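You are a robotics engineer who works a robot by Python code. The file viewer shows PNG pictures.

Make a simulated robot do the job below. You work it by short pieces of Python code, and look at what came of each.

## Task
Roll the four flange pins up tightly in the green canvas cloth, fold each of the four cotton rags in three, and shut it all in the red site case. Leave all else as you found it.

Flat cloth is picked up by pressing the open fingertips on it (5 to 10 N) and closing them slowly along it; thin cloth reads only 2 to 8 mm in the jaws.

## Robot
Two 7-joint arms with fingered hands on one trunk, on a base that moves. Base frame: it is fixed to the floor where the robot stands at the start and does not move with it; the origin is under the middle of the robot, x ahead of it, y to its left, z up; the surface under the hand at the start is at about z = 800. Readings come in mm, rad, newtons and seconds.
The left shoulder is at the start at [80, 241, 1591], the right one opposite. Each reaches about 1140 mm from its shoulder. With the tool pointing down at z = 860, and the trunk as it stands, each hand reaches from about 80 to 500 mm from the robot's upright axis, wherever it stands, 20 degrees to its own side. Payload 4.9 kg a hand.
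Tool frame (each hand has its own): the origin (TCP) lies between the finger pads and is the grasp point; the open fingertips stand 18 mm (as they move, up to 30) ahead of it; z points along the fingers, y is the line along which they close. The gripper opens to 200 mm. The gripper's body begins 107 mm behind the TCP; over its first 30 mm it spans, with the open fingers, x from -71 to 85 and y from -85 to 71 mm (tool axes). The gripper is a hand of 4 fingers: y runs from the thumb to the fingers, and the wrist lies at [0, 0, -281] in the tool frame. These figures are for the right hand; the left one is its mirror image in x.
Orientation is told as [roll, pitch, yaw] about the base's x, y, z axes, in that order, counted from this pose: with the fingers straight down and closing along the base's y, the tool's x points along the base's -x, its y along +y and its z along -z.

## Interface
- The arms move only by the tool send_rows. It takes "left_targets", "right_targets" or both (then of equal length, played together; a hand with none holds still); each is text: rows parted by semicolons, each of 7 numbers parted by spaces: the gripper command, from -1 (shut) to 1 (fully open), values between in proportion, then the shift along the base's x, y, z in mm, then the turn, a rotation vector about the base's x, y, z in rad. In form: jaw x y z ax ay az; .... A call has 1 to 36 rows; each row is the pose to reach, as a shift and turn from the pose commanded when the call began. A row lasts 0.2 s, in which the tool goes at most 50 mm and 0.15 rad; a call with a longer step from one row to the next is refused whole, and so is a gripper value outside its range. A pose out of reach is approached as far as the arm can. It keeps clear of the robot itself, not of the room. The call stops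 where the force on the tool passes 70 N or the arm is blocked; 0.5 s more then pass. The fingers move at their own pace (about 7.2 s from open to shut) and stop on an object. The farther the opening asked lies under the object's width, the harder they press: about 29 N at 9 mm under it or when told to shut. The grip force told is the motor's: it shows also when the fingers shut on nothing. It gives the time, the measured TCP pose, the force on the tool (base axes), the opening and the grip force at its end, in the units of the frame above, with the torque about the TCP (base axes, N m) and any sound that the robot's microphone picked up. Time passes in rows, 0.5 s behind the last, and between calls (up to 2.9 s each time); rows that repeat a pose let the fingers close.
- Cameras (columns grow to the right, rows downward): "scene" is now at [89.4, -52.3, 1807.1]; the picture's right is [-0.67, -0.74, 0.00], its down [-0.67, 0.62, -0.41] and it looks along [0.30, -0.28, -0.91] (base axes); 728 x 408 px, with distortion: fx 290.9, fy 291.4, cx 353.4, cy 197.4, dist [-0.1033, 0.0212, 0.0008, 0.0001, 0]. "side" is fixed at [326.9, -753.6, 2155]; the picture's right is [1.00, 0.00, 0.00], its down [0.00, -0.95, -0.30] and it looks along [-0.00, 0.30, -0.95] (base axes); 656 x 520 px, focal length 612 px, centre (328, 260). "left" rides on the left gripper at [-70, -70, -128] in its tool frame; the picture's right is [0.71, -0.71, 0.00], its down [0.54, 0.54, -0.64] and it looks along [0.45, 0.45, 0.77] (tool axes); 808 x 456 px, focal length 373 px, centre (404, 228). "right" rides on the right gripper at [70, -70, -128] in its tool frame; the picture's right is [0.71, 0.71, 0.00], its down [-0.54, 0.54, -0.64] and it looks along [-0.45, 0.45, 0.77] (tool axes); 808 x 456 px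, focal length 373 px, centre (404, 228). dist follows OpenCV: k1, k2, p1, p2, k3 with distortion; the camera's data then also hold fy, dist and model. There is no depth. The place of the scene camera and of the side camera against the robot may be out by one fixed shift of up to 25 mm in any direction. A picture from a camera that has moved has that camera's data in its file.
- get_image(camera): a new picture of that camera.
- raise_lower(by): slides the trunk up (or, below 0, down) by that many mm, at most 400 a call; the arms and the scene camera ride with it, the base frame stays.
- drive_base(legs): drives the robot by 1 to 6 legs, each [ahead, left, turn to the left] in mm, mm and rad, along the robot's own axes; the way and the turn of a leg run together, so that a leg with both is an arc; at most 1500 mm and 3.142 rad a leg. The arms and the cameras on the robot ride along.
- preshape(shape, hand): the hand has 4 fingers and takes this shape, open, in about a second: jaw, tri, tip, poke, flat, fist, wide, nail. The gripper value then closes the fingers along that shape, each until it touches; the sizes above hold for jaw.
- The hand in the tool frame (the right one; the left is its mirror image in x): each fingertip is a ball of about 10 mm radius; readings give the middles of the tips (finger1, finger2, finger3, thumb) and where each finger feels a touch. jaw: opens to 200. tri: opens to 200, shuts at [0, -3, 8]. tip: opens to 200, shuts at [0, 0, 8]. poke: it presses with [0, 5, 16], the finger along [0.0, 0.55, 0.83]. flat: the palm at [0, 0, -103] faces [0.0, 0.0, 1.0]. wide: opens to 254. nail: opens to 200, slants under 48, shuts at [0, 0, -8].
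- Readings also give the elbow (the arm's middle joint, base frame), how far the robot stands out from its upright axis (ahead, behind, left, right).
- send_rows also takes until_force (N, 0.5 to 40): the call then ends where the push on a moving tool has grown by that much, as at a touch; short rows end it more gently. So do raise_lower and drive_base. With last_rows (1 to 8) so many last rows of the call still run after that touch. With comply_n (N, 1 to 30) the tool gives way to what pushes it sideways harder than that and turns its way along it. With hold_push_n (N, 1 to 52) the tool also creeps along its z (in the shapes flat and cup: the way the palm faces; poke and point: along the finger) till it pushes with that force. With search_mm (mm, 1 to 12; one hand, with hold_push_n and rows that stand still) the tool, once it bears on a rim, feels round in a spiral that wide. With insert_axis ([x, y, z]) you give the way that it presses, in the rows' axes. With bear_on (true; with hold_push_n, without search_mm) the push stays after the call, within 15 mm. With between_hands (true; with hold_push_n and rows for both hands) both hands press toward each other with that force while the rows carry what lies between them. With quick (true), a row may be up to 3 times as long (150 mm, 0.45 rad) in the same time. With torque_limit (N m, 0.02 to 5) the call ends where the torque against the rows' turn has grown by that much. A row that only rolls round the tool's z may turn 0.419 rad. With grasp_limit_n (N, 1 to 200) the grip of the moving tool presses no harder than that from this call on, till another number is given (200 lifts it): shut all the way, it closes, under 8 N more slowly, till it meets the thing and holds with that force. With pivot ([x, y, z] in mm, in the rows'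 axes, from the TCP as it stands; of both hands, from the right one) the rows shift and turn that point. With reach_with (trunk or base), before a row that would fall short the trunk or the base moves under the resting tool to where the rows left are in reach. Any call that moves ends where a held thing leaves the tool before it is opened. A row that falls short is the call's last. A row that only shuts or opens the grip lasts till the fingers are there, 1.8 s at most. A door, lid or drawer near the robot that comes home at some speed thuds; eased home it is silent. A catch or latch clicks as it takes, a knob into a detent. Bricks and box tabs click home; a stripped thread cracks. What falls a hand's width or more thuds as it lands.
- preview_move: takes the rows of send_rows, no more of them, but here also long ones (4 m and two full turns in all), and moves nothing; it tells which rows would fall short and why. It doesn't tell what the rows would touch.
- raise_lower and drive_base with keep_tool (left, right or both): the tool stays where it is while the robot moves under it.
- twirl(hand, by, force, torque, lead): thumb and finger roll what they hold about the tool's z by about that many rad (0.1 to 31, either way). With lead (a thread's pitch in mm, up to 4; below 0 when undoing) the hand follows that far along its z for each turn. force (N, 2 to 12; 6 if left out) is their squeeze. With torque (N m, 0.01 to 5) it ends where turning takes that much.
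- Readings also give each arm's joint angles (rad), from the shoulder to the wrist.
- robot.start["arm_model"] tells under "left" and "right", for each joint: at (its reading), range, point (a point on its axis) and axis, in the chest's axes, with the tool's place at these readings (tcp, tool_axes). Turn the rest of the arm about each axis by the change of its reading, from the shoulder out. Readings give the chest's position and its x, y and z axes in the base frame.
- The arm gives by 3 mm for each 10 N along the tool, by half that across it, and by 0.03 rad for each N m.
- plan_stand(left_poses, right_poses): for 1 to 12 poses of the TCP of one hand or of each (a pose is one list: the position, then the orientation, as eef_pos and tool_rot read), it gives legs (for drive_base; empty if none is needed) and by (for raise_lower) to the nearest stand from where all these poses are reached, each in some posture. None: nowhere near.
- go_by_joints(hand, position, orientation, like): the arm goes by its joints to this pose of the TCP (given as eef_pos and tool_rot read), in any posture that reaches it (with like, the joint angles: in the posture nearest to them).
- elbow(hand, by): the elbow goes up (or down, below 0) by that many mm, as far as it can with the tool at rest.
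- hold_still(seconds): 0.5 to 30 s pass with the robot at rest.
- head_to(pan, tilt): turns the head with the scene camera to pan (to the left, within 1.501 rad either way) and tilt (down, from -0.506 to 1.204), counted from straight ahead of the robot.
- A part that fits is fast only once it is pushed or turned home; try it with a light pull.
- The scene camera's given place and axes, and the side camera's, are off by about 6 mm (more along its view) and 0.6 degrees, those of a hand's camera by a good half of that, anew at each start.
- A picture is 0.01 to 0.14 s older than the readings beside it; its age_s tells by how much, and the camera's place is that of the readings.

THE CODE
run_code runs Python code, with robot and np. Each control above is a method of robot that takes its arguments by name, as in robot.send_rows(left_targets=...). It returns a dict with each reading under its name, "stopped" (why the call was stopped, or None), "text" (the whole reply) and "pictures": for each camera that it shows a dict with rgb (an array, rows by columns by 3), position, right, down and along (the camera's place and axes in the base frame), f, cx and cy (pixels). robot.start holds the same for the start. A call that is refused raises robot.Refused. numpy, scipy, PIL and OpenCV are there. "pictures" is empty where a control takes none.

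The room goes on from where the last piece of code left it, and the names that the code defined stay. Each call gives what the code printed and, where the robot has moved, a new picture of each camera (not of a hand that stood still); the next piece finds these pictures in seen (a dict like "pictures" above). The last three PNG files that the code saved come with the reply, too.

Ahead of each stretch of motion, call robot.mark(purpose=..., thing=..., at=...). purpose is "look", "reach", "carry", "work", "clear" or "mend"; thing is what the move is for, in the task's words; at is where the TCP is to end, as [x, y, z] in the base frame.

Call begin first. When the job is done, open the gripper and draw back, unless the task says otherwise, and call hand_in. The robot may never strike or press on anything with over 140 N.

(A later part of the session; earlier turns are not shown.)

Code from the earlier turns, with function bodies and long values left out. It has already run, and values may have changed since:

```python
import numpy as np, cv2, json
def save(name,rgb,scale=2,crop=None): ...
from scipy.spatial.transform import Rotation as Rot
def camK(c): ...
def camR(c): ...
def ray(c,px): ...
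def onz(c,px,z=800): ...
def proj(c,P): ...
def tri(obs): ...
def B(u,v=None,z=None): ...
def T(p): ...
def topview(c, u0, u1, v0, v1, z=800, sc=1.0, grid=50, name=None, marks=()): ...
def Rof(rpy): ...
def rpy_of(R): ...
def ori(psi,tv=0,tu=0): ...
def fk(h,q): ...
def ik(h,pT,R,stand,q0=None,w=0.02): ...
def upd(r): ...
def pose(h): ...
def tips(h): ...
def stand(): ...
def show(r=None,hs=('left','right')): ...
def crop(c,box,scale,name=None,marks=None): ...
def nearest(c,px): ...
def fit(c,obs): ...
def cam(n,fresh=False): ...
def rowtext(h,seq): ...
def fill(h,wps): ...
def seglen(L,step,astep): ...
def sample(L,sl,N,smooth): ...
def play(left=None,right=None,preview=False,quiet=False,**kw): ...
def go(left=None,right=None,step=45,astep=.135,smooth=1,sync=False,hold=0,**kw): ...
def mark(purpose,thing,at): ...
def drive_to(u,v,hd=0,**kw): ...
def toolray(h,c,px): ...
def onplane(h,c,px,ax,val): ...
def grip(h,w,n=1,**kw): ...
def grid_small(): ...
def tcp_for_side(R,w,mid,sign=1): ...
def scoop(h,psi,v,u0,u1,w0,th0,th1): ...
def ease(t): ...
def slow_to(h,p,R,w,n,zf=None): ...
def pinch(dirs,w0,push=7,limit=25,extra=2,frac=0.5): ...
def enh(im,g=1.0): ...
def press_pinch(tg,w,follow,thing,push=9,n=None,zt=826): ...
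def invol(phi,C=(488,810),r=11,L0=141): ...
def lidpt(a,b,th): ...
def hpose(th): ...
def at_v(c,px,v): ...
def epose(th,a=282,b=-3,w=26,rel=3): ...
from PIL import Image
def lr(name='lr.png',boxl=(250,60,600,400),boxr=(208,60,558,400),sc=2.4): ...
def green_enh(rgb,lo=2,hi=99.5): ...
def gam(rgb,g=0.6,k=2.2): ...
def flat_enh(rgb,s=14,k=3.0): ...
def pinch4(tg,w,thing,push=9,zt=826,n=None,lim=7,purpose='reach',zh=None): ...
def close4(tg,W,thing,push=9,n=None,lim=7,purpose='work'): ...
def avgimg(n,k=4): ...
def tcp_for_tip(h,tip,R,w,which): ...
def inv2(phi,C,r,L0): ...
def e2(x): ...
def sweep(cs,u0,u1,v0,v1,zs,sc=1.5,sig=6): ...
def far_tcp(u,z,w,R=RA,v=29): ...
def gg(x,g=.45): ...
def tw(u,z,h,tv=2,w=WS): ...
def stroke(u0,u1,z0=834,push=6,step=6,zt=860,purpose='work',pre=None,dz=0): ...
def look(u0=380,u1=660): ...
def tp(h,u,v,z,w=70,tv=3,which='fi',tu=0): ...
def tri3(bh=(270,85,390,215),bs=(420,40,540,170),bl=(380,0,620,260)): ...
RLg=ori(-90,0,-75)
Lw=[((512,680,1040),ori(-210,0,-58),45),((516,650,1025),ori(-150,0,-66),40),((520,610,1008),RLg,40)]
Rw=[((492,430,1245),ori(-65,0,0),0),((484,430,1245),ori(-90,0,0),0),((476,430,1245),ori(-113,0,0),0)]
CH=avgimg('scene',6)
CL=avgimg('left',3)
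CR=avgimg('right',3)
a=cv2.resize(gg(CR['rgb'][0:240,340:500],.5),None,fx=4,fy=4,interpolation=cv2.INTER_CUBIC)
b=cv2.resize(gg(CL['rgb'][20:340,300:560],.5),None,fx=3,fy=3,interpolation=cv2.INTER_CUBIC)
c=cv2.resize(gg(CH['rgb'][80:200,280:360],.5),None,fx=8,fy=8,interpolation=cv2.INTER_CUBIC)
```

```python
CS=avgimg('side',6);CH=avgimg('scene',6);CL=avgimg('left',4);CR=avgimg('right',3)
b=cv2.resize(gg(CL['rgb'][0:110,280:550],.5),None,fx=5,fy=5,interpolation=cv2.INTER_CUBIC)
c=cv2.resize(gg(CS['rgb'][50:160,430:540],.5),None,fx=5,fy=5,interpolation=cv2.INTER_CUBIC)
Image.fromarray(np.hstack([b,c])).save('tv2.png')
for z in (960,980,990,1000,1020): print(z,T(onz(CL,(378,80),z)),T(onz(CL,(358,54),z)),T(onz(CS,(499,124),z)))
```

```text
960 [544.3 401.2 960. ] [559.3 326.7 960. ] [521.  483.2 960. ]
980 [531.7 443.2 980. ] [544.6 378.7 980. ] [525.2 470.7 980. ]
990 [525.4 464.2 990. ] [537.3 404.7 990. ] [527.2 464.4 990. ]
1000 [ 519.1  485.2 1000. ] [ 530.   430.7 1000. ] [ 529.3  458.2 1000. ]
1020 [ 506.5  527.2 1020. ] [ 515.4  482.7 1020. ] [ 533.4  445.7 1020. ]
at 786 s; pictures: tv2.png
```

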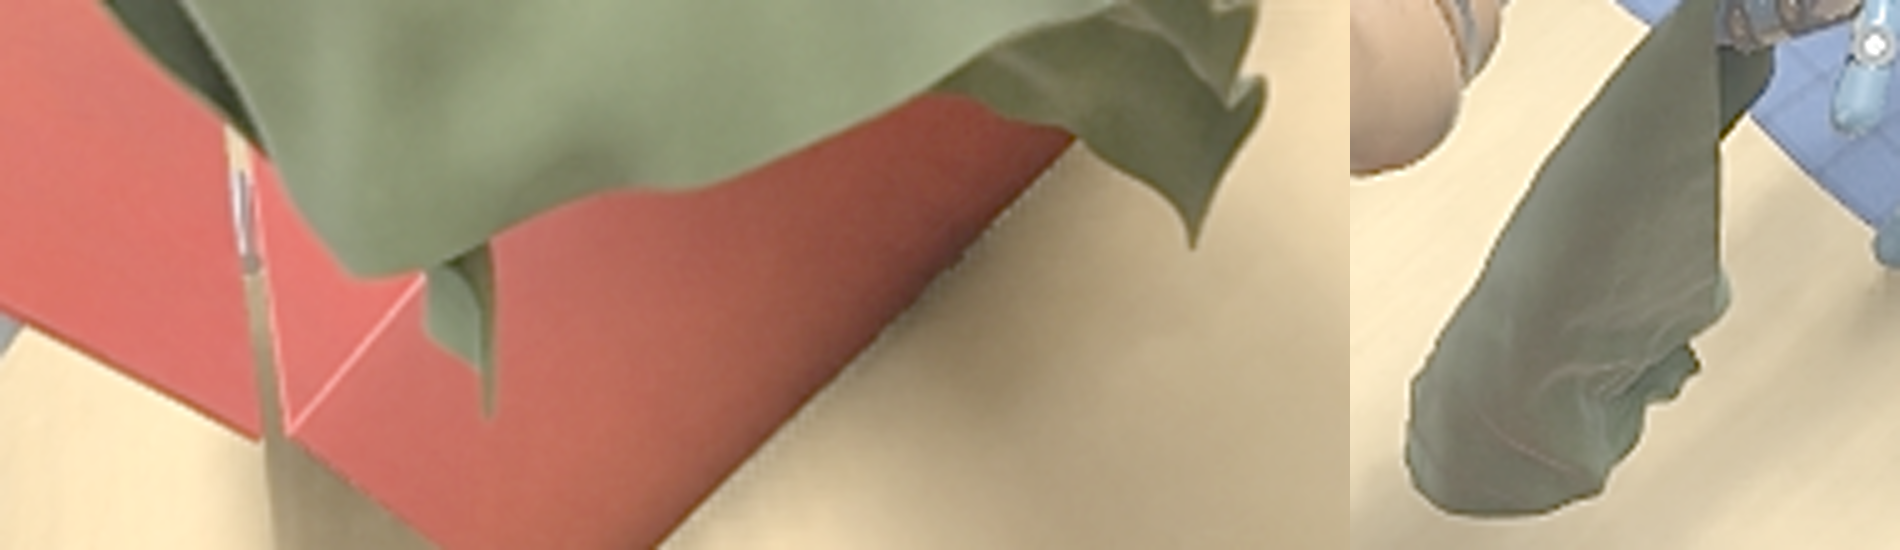

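```python
mark('mend','canvas cloth',[462,560,1042])
RLg=ori(-90,0,-65)
r=go(left=[((470,570,1044),RLg,32)],right=[((500,430,1245),ori(-23,0,0),0)],sync=True,step=22,astep=.12,hold=10)
CS=avgimg('side',3);CH=avgimg('scene',6);CL=avgimg('left',3);CR=avgimg('right',3)
a=cv2.resize(gg(CR['rgb'][0:240,340:500],.5),None,fx=4,fy=4,interpolation=cv2.INTER_CUBIC)
b=cv2.resize(gg(CL['rgb'][0:240,280:500],.5),None,fx=4,fy=4,interpolation=cv2.INTER_CUBIC)
c=cv2.resize(gg(CH['rgb'][80:200,280:360],.5),None,fx=8,fy=8,interpolation=cv2.INTER_CUBIC)
Image.fromarray(np.hstack([a,b,c])).save('tv3.png')
```

```text
> left_mean force: [-2.88, -0.34, 0.63]
  > right_mean force: [-0.46, 1.27, -1.36]
  > left joints allow a turn about the tool's z of: [3.316, -3.316]
  > right joints allow a turn about the tool's z of: [2.618, -3.316]
left T [ 469.7  570.1 1043.6] psi,tv,tu [-90.1  -0.1 -65.3] F [-1.7 -2.4  0.6] w 31.5 g 0.0 q [1.46, 1.24, -1.98, 1.93, 2.31, -0.93, 0.01]
right T [ 500.2  430.2 1245.1] psi,tv,tu [-23.2  -0.1  -0. ] F [-1.3  0.7 -1.3] w 0.0 g 12.0 q [0.32, 1.63, -1.41, 1.92, 1.67, -1.7, 0.44]
t 791.5 stand [ -49.8  367.9   -0.5 1439.3]
at 794 s; pictures: scene, right, left, side
```

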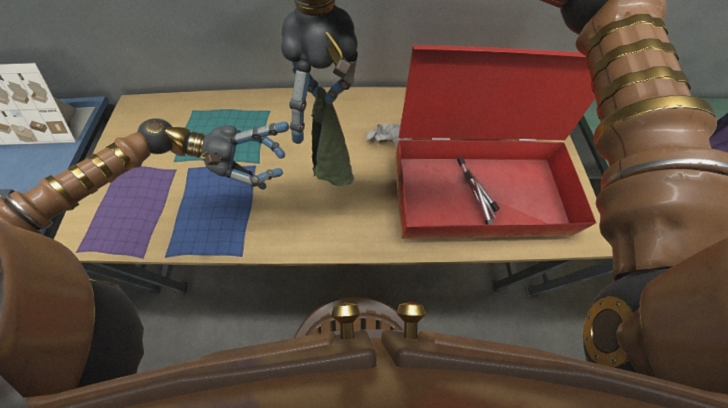

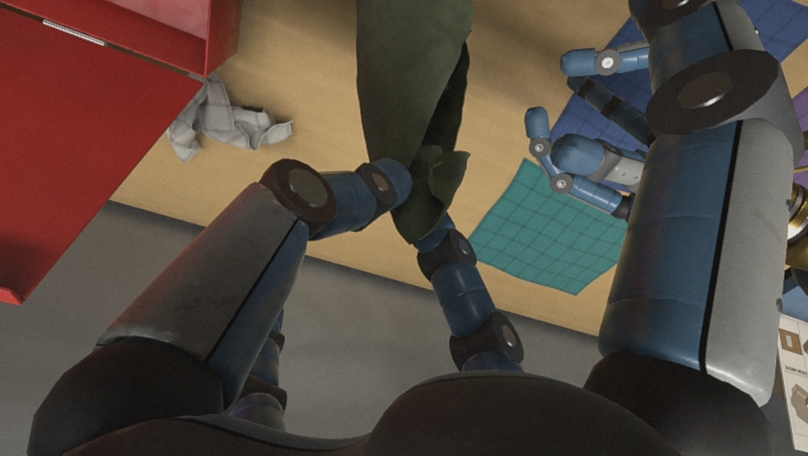

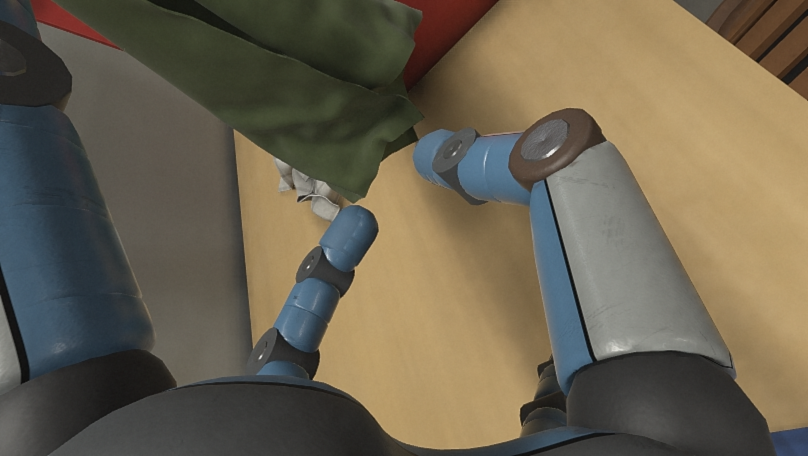

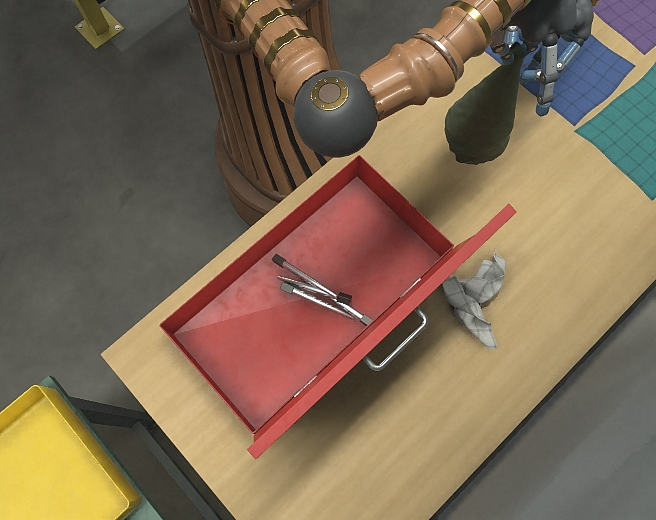

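```python
CH=avgimg('scene',8);CL=avgimg('left',3);CR=avgimg('right',3)
a=cv2.resize(gg(CR['rgb'][0:200,380:500],.5),None,fx=4,fy=4,interpolation=cv2.INTER_CUBIC)
b=cv2.resize(gg(CL['rgb'][0:229,200:460],.6),None,fx=3.5,fy=3.5,interpolation=cv2.INTER_CUBIC)[:800]
c=cv2.resize(gg(CH['rgb'][95:195,300:360],.5),None,fx=8,fy=8,interpolation=cv2.INTER_CUBIC)
Image.fromarray(np.hstack([a,b,c])).save('tv3.png')
for nm,px in (('c1',(362,202)),('c2',(380,88)),('sp',(417,140)),('c3',(424,118)),('c4',(422,12))):
    print(nm,[(T(onz(CL,px,z)).round().tolist(),proj(CH,onz(CL,px,z)[None])[0].round().tolist(),proj(CR,onz(CL,px,z)[None])[0].round().tolist()) for z in (970,990,1010,1030)])
```

```text
c1 [([546.0, 480.0, 970.0], [316.0, 153.0], [430.0, 104.0]), ([531.0, 498.0, 990.0], [308.0, 154.0], [454.0, 104.0]), ([515.0, 517.0, 1010.0], [300.0, 154.0], [479.0, 105.0]), ([500.0, 535.0, 1030.0], [291.0, 155.0], [508.0, 105.0])]
c2 [([492.0, 396.0, 970.0], [344.0, 169.0], [374.0, 21.0]), ([482.0, 423.0, 990.0], [334.0, 168.0], [404.0, 27.0]), ([473.0, 450.0, 1010.0], [323.0, 167.0], [437.0, 34.0]), ([463.0, 478.0, 1030.0], [312.0, 166.0], [473.0, 41.0])]
sp [([481.0, 469.0, 970.0], [318.0, 172.0], [448.0, 40.0]), ([472.0, 489.0, 990.0], [310.0, 171.0], [473.0, 45.0]), ([464.0, 509.0, 1010.0], [301.0, 170.0], [499.0, 50.0]), ([455.0, 528.0, 1030.0], [292.0, 169.0], [529.0, 55.0])]
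c3 [([469.0, 458.0, 970.0], [322.0, 176.0], [443.0, 23.0]), ([462.0, 478.0, 990.0], [313.0, 175.0], [468.0, 29.0]), ([454.0, 499.0, 1010.0], [304.0, 173.0], [496.0, 35.0]), ([447.0, 520.0, 1030.0], [295.0, 172.0], [526.0, 42.0])]
c4 [([431.0, 367.0, 970.0], [355.0, 188.0], [365.0, -68.0]), ([428.0, 397.0, 990.0], [343.0, 186.0], [400.0, -54.0]), ([424.0, 428.0, 1010.0], [331.0, 183.0], [437.0, -40.0]), ([421.0, 458.0, 1030.0], [319.0, 180.0], [476.0, -25.0])]
at 794 s; pictures: tv3.png
```

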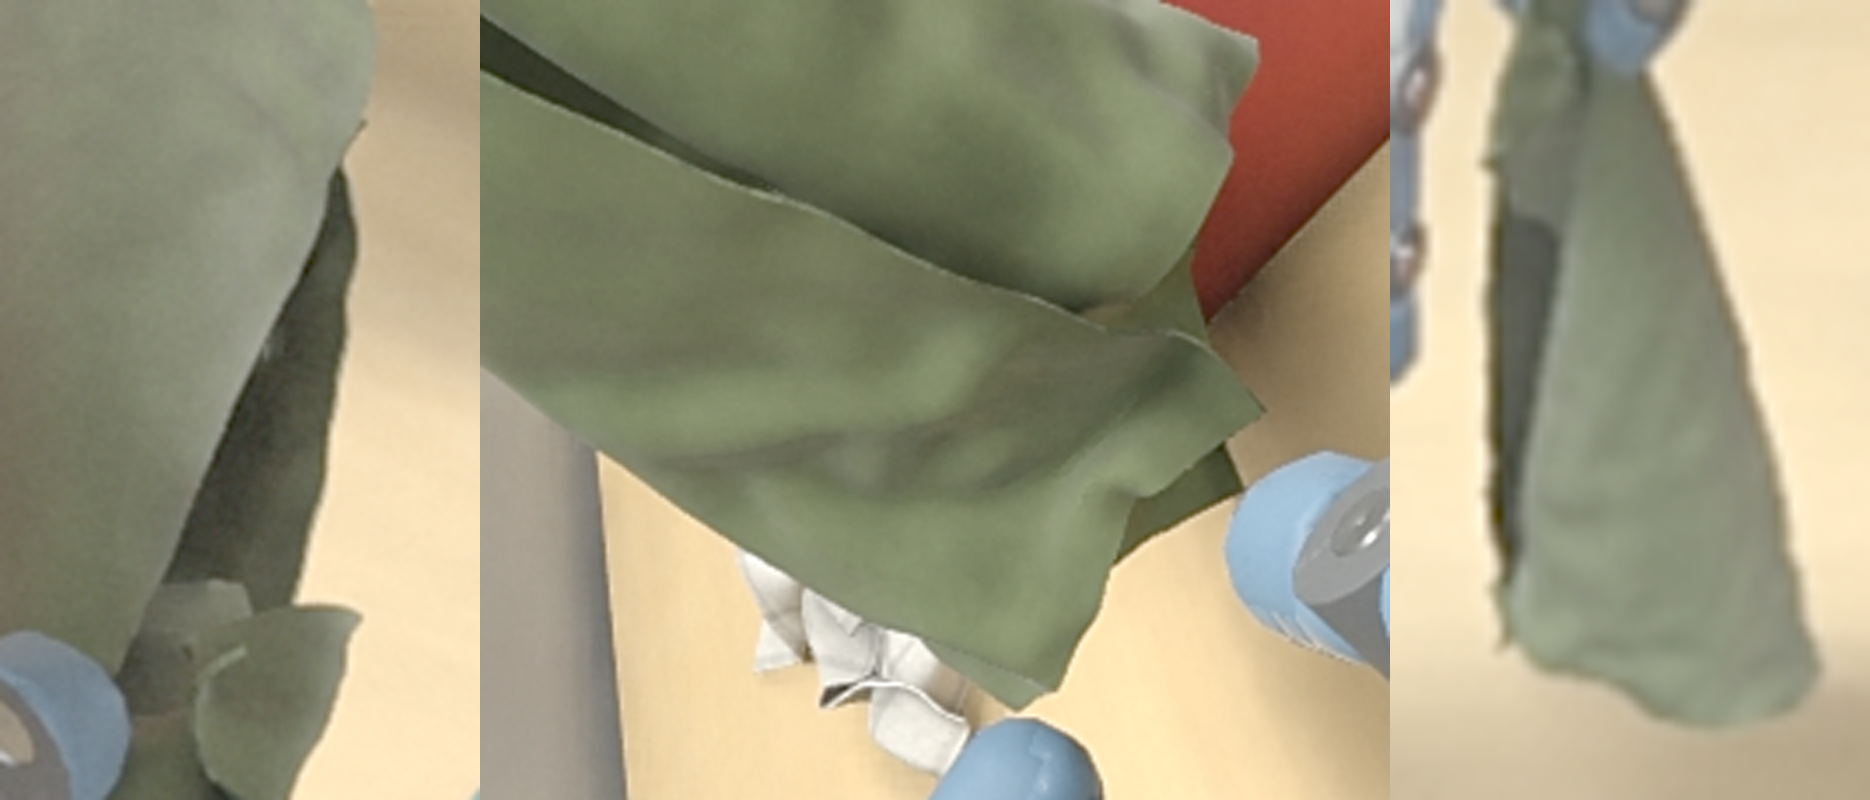

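```python
cs=avgimg('scene',3);cd=avgimg('side',3);cl=avgimg('left',3);cr=avgimg('right',3)
a=cv2.resize(cs['rgb'],None,fx=2,fy=2,interpolation=cv2.INTER_CUBIC);Image.fromarray(a).save('a.png')
b=cv2.resize(cd['rgb'],None,fx=2,fy=2,interpolation=cv2.INTER_CUBIC);Image.fromarray(b).save('b.png')
Image.fromarray(np.vstack([cv2.resize(gg(x['rgb'],.6),None,fx=1.6,fy=1.6,interpolation=cv2.INTER_CUBIC) for x in (cl,cr)])).save('c.png')
for h in ('left','right'): print(h,T(pose(h)[0]).round(1),tips(h))
```

```text
left [ 469.7  570.1 1043.6] [[ 469.3  521.4 1182.4]
 [ 494.2  563.  1040. ]
 [ 469.8  639.8  918.6]
 [ 444.1  562.6 1040.5]]
right [ 500.2  430.2 1245.1] [[ 394.4  476.4 1238.4]
 [ 503.8  438.6 1236.6]
 [ 606.8  385.3 1238.9]
 [ 496.4  422.5 1235.6]]
at 794 s; pictures: a.png, b.png, c.png
```

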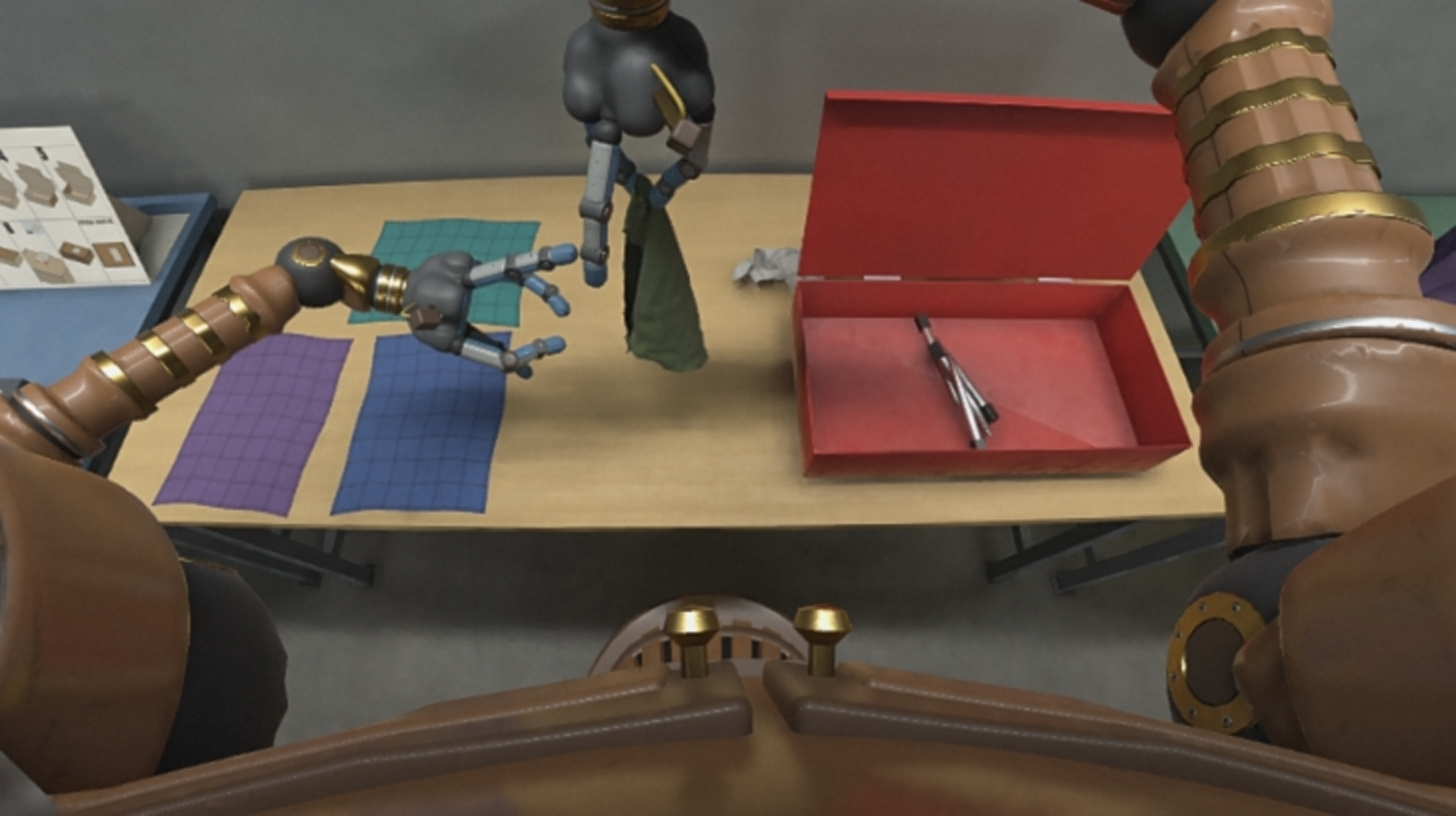

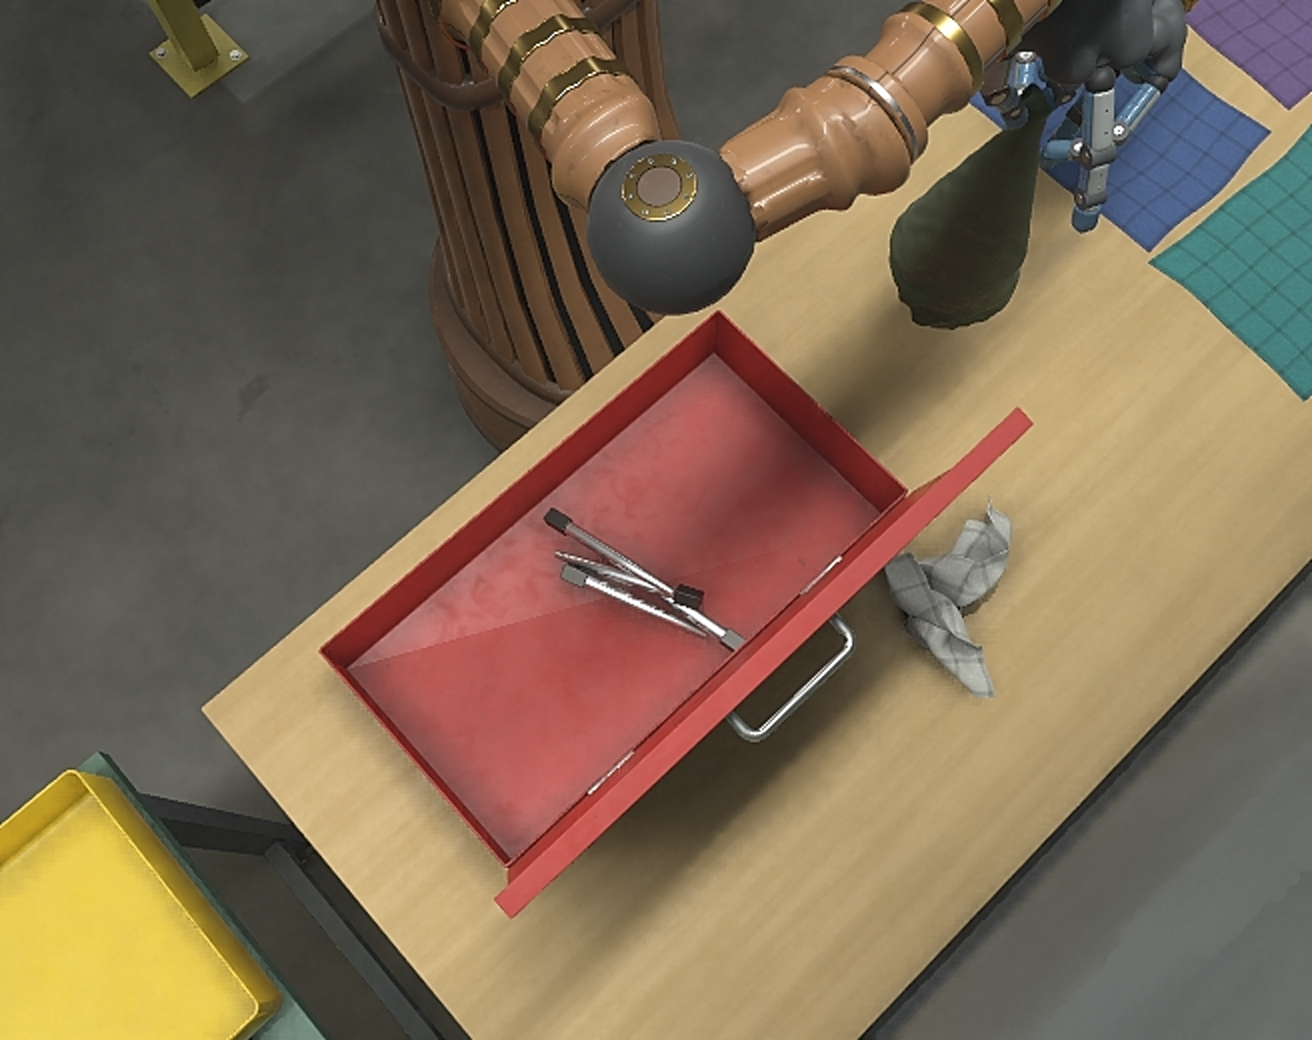

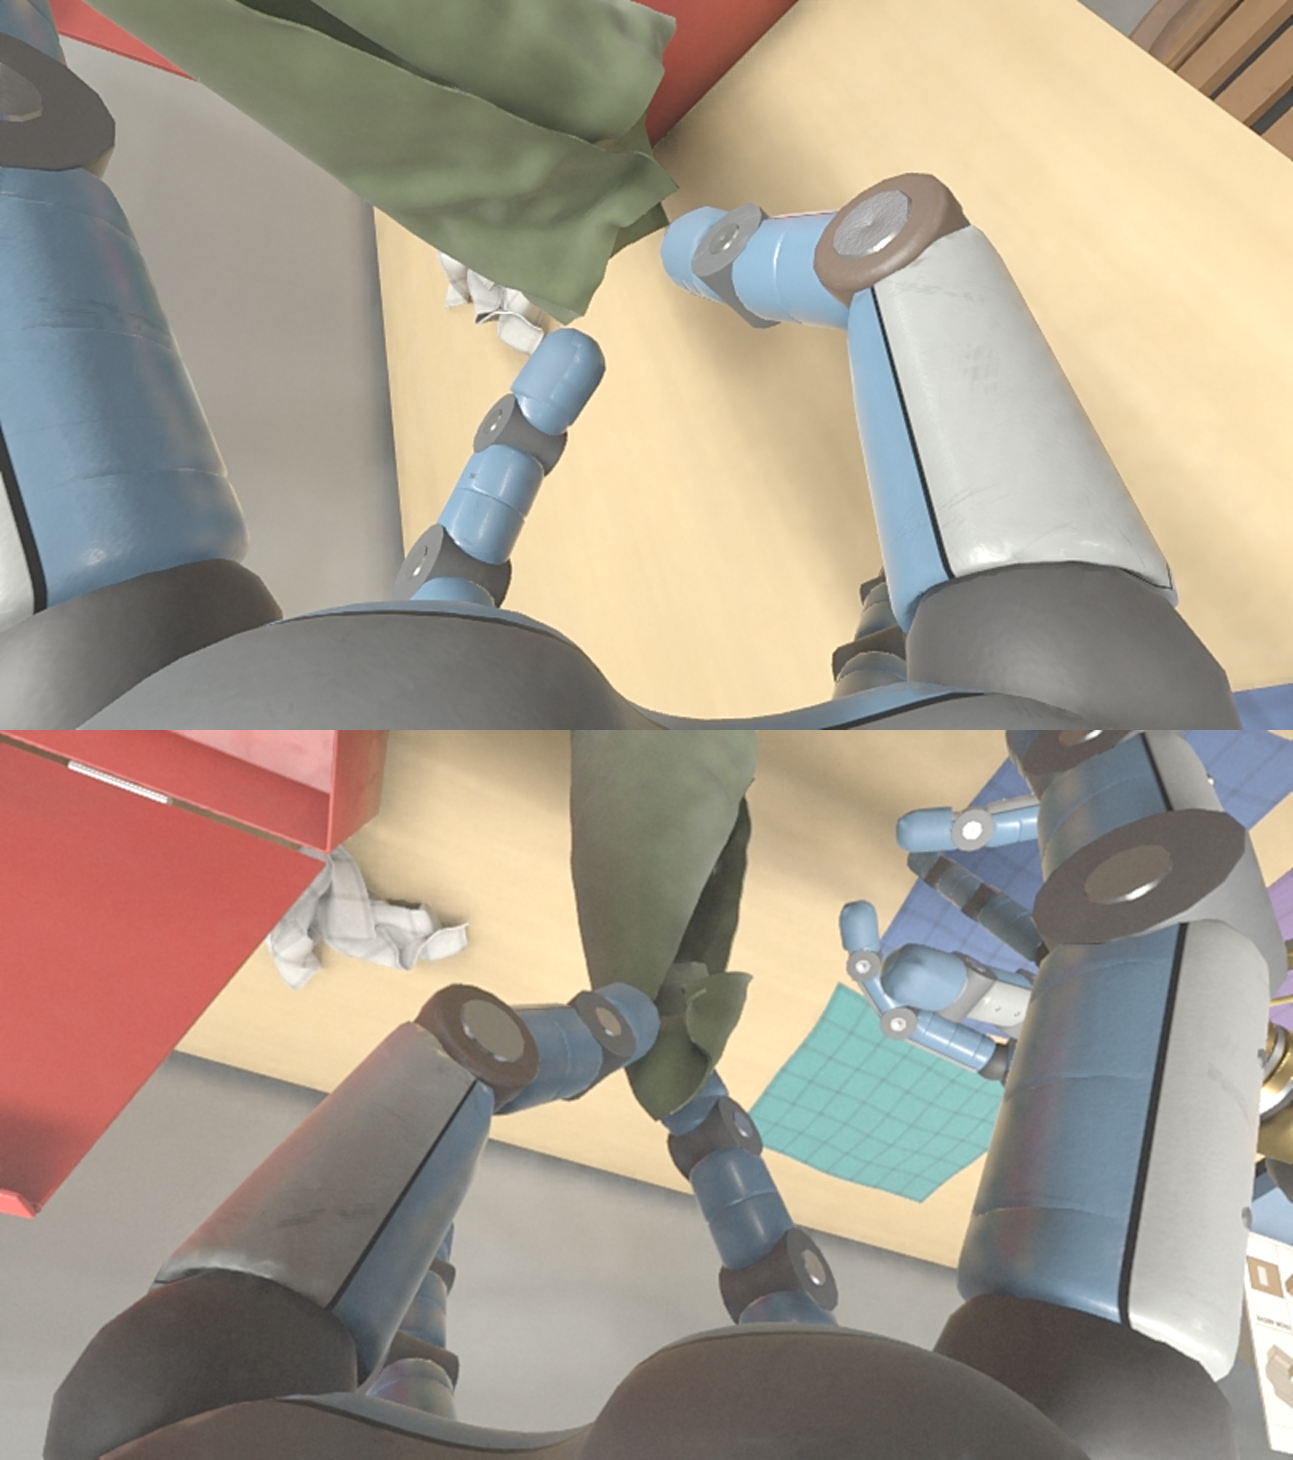

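```python
def crop(c,box,sc,g=.6):
    x=c['rgb'][box[1]:box[3],box[0]:box[2]];return cv2.resize(gg(x,g),None,fx=sc,fy=sc,interpolation=cv2.INTER_CUBIC)
cl=avgimg('left',6);cs=avgimg('scene',8);cr=avgimg('right',6)
Image.fromarray(crop(cl,(40,0,480,240),4,.8)).save('a.png')
Image.fromarray(crop(cs,(290,80,370,195),10,.45)).save('b.png')
Image.fromarray(crop(cr,(320,0,520,260),4,.7)).save('c.png')
for p in [(464,483,990),(463,478,1030),(531,498,990),(460,460,1015),(422,450,1025),(500,430,1245)]:
    print(p,[proj(c,B(np.array([p],float))).round(0).tolist() for c in (cl,cs,cr)])
```

```text
(464, 483, 990) [[[424.0, 125.0]], [[312.0, 174.0]], [[471.0, 33.0]]]
(463, 478, 1030) [[[380.0, 89.0]], [[312.0, 166.0]], [[473.0, 41.0]]]
(531, 498, 990) [[[362.0, 202.0]], [[308.0, 154.0]], [[453.0, 104.0]]]
(460, 460, 1015) [[[392.0, 79.0]], [[319.0, 170.0]], [[454.0, 25.0]]]
(422, 450, 1025) [[[421.0, 12.0]], [[322.0, 181.0]], [[465.0, -29.0]]]
(500, 430, 1245) [[[-323.0, -326.0]], [[324.0, 92.0]], [[404.0, 212.0]]]
at 794 s; pictures: a.png, b.png, c.png
```

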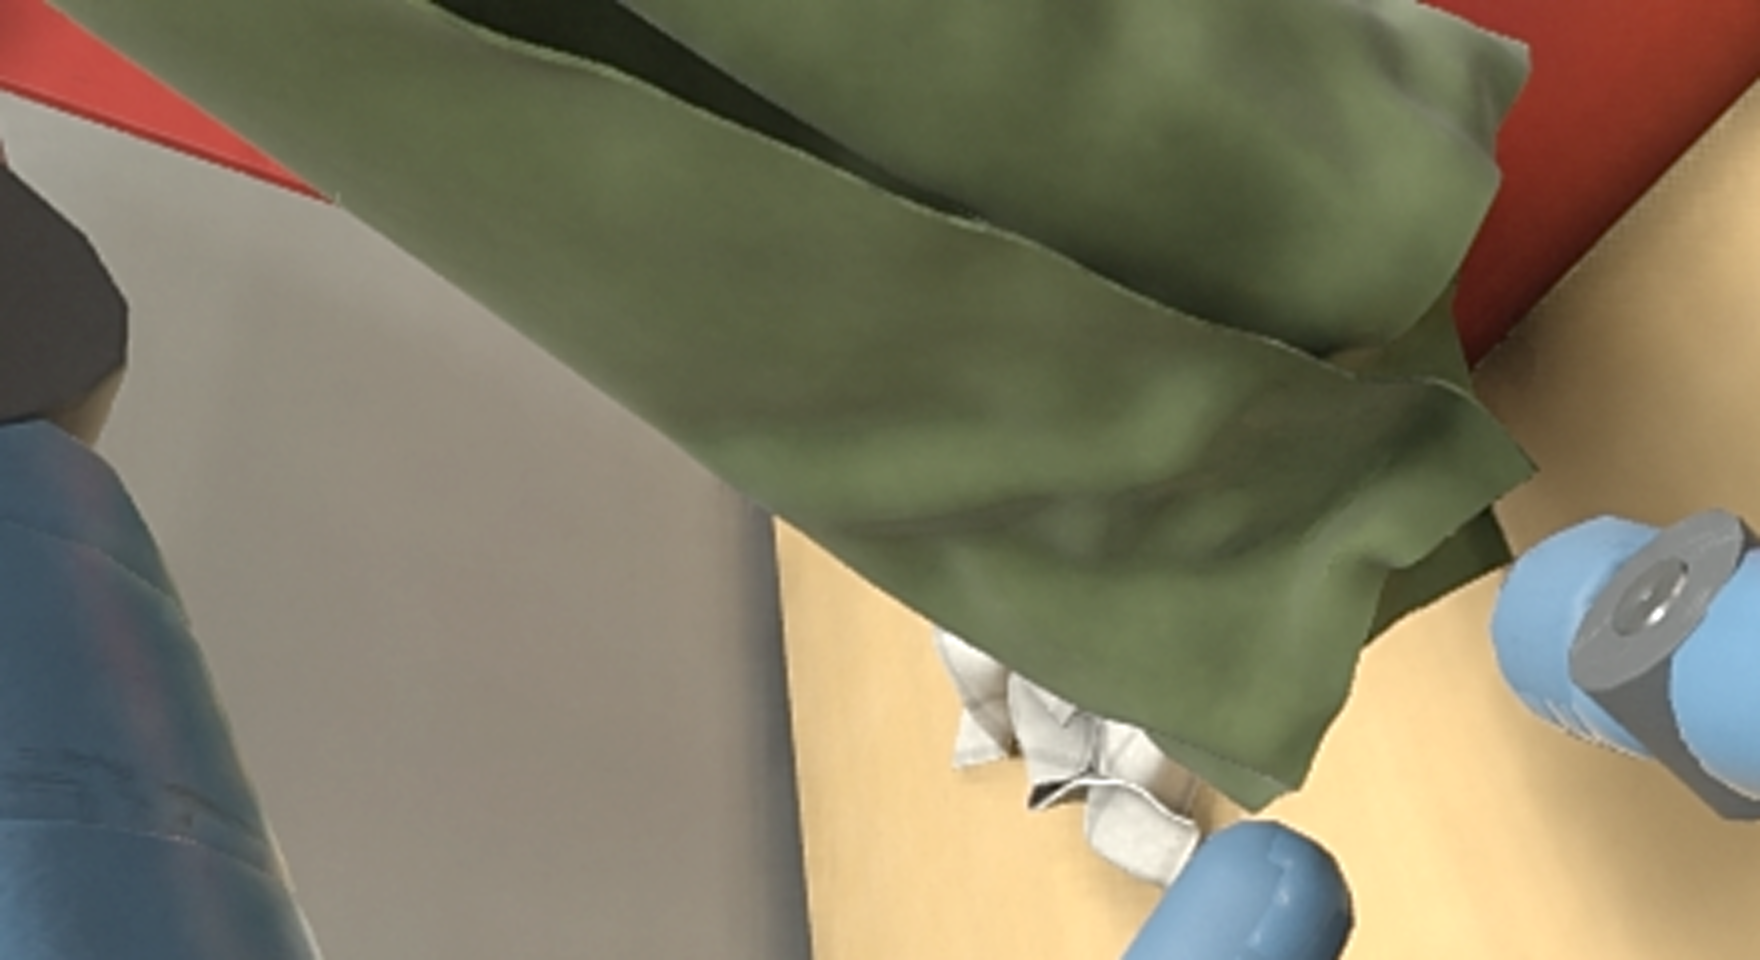

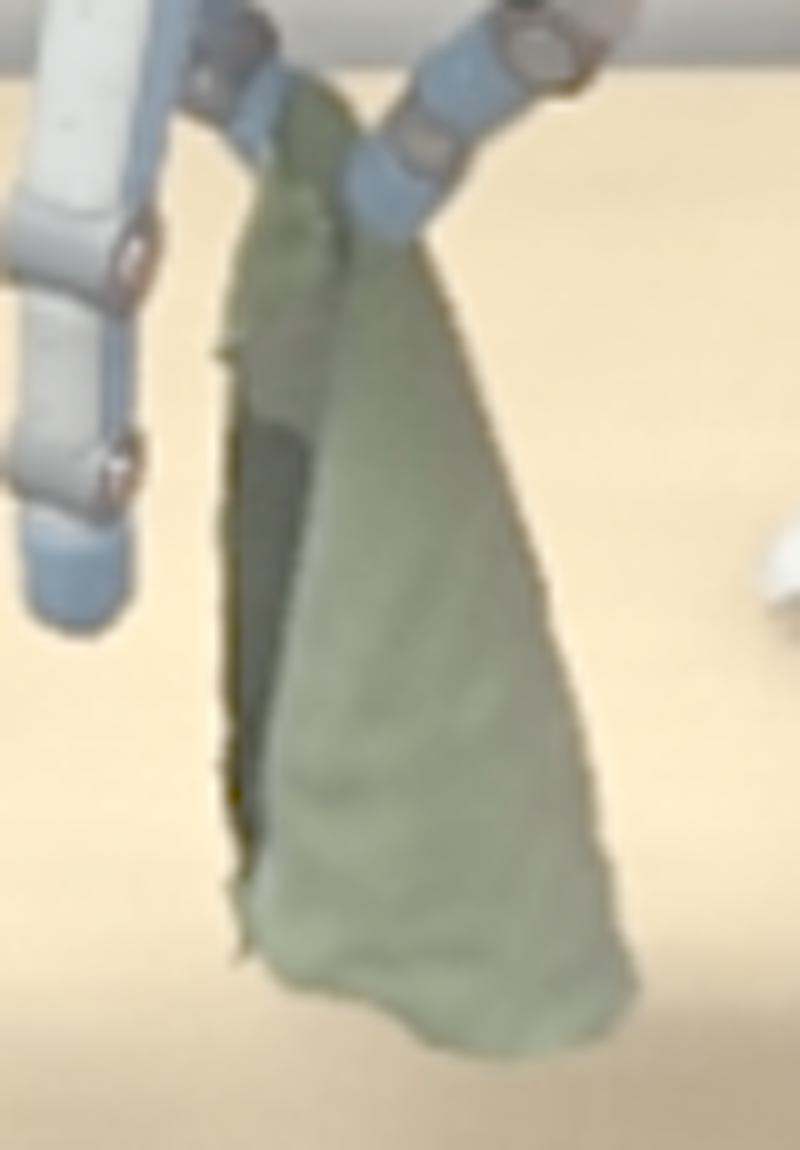

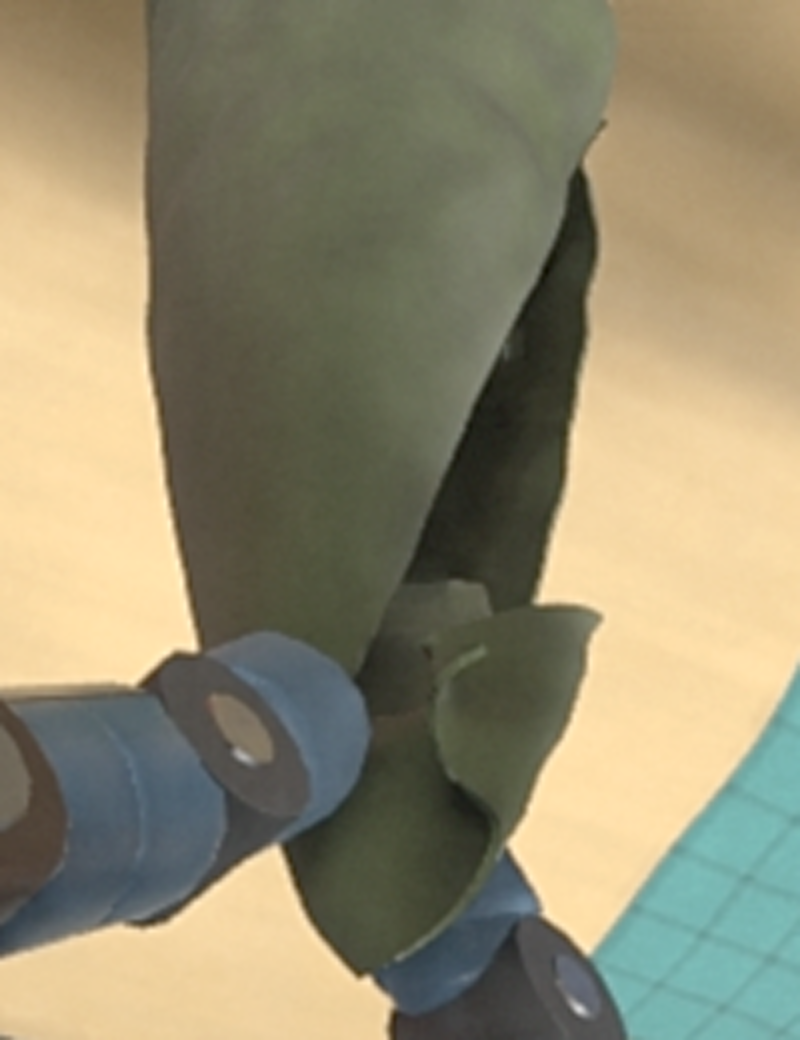

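```python
def orz(a,R): return Rot.from_euler('z',a,degrees=True).as_matrix()@R
cl0=cl;cr0=cr;cs0=cs
for al,tl in ((-35,-90),(-35,-82),(-45,-85)):
    R=orz(al+90,ori(-90,0,tl));d=np.array([np.cos(np.radians(al)),np.sin(np.radians(al)),0])
    print(al,tl,T(R[:,2]).round(2),T(R[:,1]).round(2))
    go(left=[((450,545,1010),orz(al+60,ori(-90,0,tl)),36),(np.array([492,492,1003])-55*d,R,36),((492,492,1003),R,36)],preview=True)
```

```text
-35 -90 [ 0.8 -0.6 -0. ] [ 0.6  0.8 -0. ]
every row is in reach
left fingertips at the last pose, as now bent (base frame): [[694.0, -10.0, 1149.0], [722.0, -26.0, 1003.0], [694.0, -10.0, 860.0], [671.0, -34.0, 1003.0]]
-35 -82 [ 0.8 -0.6 -0.1] [ 0.6  0.8 -0. ]
every row is in reach
left fingertips at the last pose, as now bent (base frame): [[697.0, -30.0, 1149.0], [722.0, -26.0, 1002.0], [691.0, 9.0, 863.0], [671.0, -34.0, 1002.0]]
-45 -85 [ 0.7 -0.7 -0.1] [ 0.7  0.7 -0. ]
every row is in reach
left fingertips at the last pose, as now bent (base frame): [[696.0, -23.0, 1149.0], [721.0, -31.0, 1002.0], [697.0, 2.0, 861.0], [670.0, -29.0, 1002.0]]
at 794 s; pictures: scene, side
```

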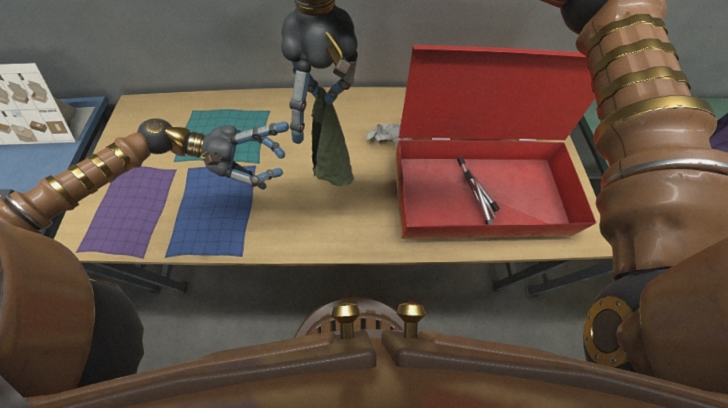

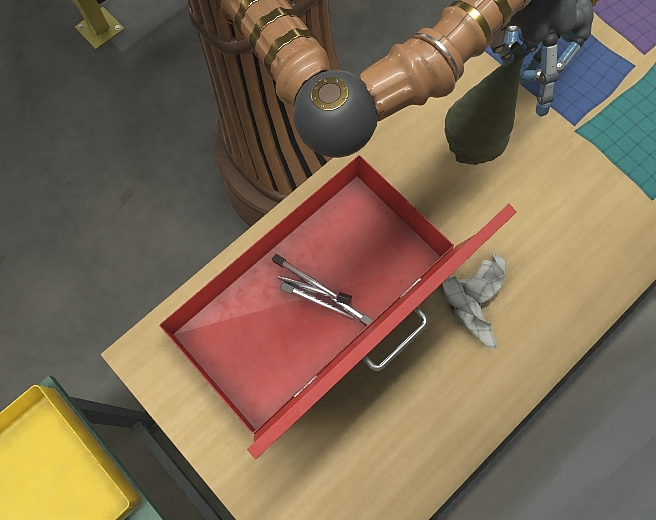

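```python
al=-35;RL=orz(al+90,ori(-90,0,-90));dL=np.array([np.cos(np.radians(al)),np.sin(np.radians(al)),0])
mark('reach','green canvas cloth',(486,497,1003))
go(left=[((450,555,1015),orz(30,ori(-90,0,-80)),36),(np.array([486,497,1000])-55*dL,RL,36)])
cl=avgimg('left',5);Image.fromarray(crop(cl,(120,0,620,330),3,.8)).save('a.png')
for p in [(464,483,990),(463,478,1030),(531,498,990),(460,460,1015),(422,450,1025)]:
    print(p,((proj(cl,B(np.array([p],float)))[0]-[120,0])*3).round(0))
print(tips('left'))
```

```text
> left joints allow a turn about the tool's z of: [0.698, -3.142]
left T [441.2 528.8 999.7] psi,tv,tu [-89.2 -54.9 -89.1] F [-2.7 -2.8  1.6] w 36.1 g 0.1 q [1.35, -0.7, -0.39, 2.15, 1.31, -1.64, -0.08]
t 800.4 stand [ -49.8  367.9   -0.5 1441.7]
(464, 483, 990) [985. 434.]
(463, 478, 1030) [837. 240.]
(531, 498, 990) [791. 482.]
(460, 460, 1015) [978. 216.]
(422, 450, 1025) [1128.   47.]
[[ 431.1  536.  1146.3]
 [ 463.8  547.2  999.3]
 [ 431.1  535.7  857.1]
 [ 432.6  502.6 1000.3]]
at 800 s; pictures: scene, left, side, a.png
```

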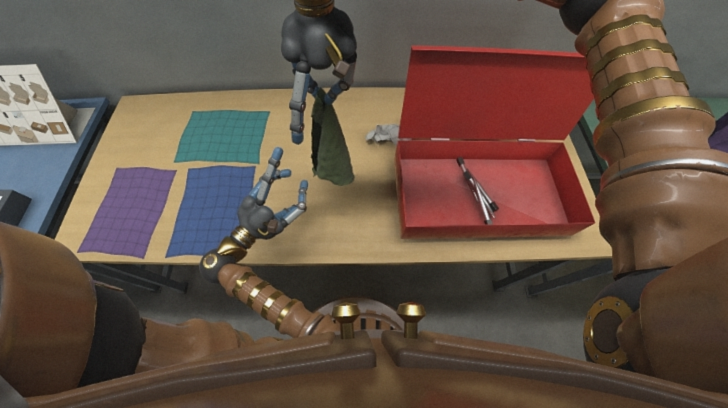

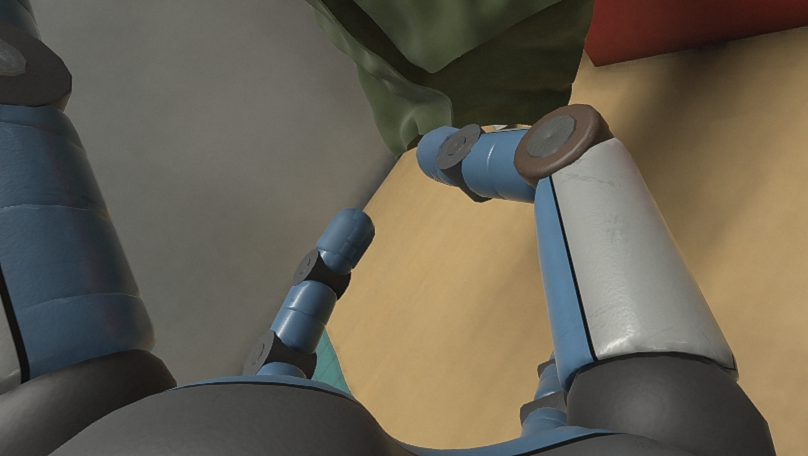

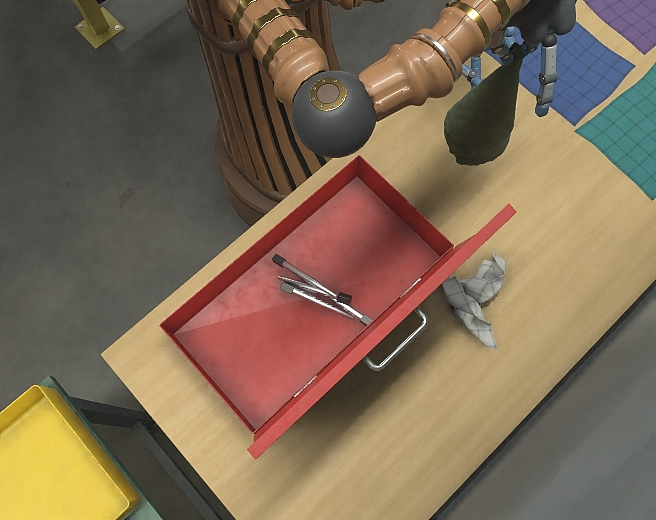

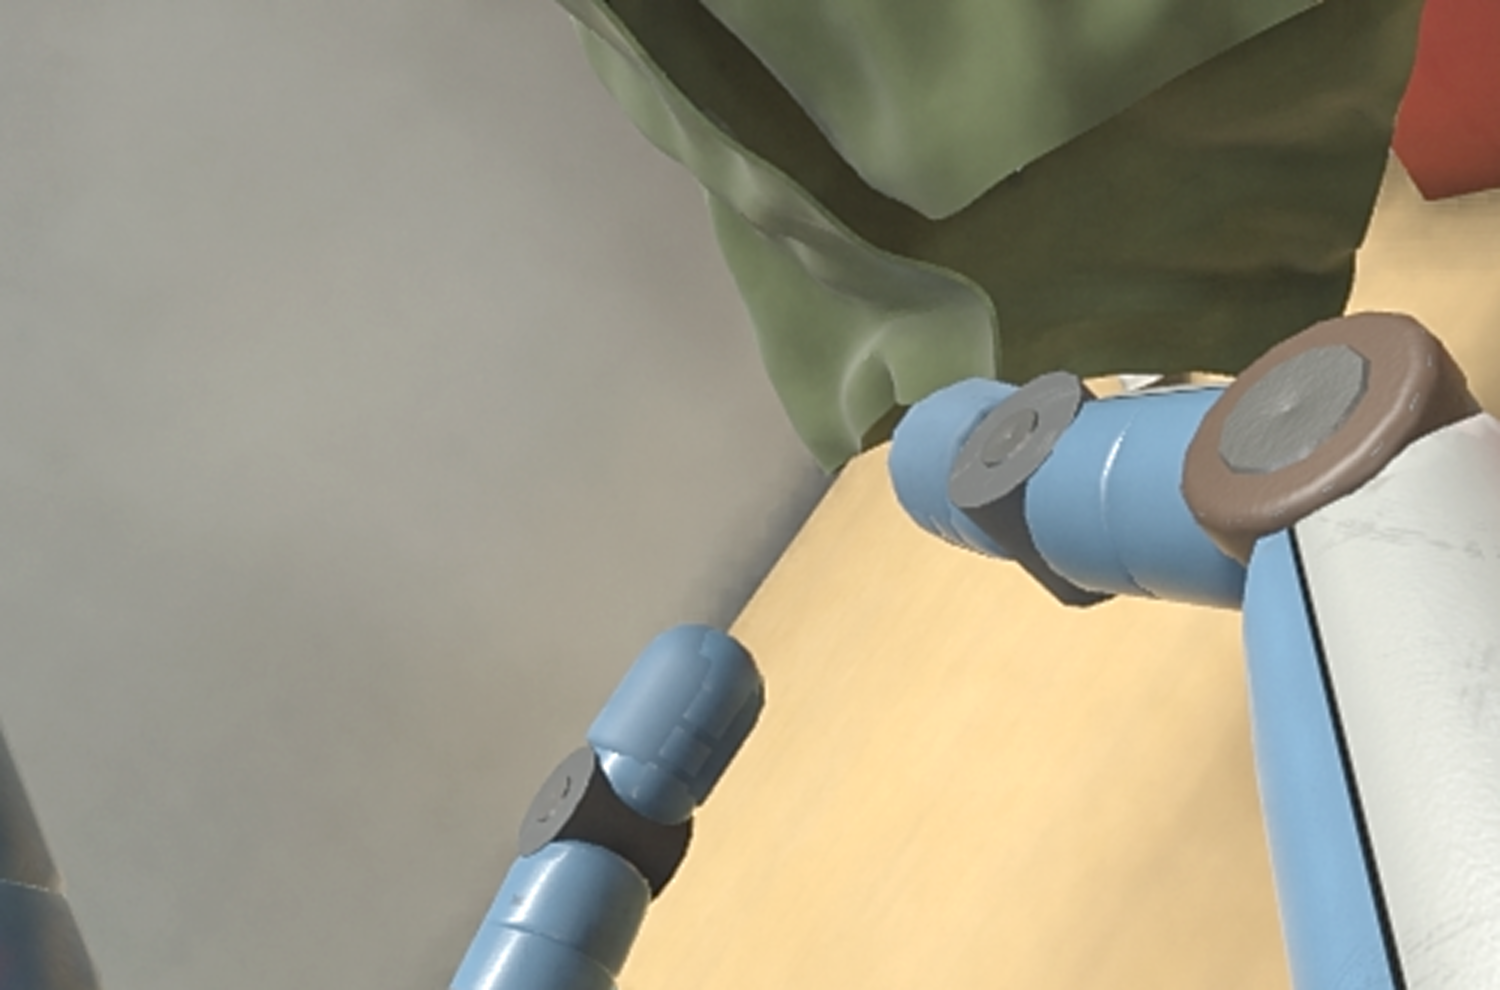

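```python
for nm,a,b in (('kink',(441.7,93.3),(400,95)),('ripple',(415,116.7),(380,136)),('rip2',(419,134),(389,142)),('fold',(398.3,156.7),(363.8,197.5)),('nearcorner',(431.7,72.7),(385,86)),('nearc2',(431.7,72.7),(370,88)),('corner',(452,145),(423.8,117))):
    p,e=tri([(cl,a),(cl0,b)]);print(nm,T(p).round(0),e)
p,e=tri([(cl0,(423.8,117)),(cr0,(320+604/4,122/4)),(cs0,(290+238/10,80+958/10))]);print(T(p).round(0),e)
# epipolar of near corner in old left, right
im=crop(cl0,(40,0,480,240),4,.8).copy()
for d in range(100,260,10):
    P=cl['position']+ray(cl,(431.7,72.7))*d
    q=(proj(cl0,P[None])[0]-[40,0])*4;cv2.circle(im,(int(q[0]),int(q[1])),4,(255,0,255),-1);cv2.putText(im,str(T(P).round(0).astype(int)),(int(q[0])+5,int(q[1])),0,.5,(255,255,255),1)
Image.fromarray(im).save('a.png')
```

```text
kink [ 462.  468. 1009.] [0.5, 0.5]
ripple [ 490.  476. 1004.] [0.6, 0.6]
rip2 [488. 482. 998.] [0.6, 0.6]
fold [534. 489. 982.] [0.1, 0.1]
nearcorner [ 465.  463. 1019.] [0.5, 0.5]
nearc2 [ 474.  457. 1018.] [2.2, 2.2]
corner [460. 482. 992.] [1.9, 1.9]
[461. 479. 990.] [0.9, 2.7, 2.8]
at 800 s; pictures: a.png
```

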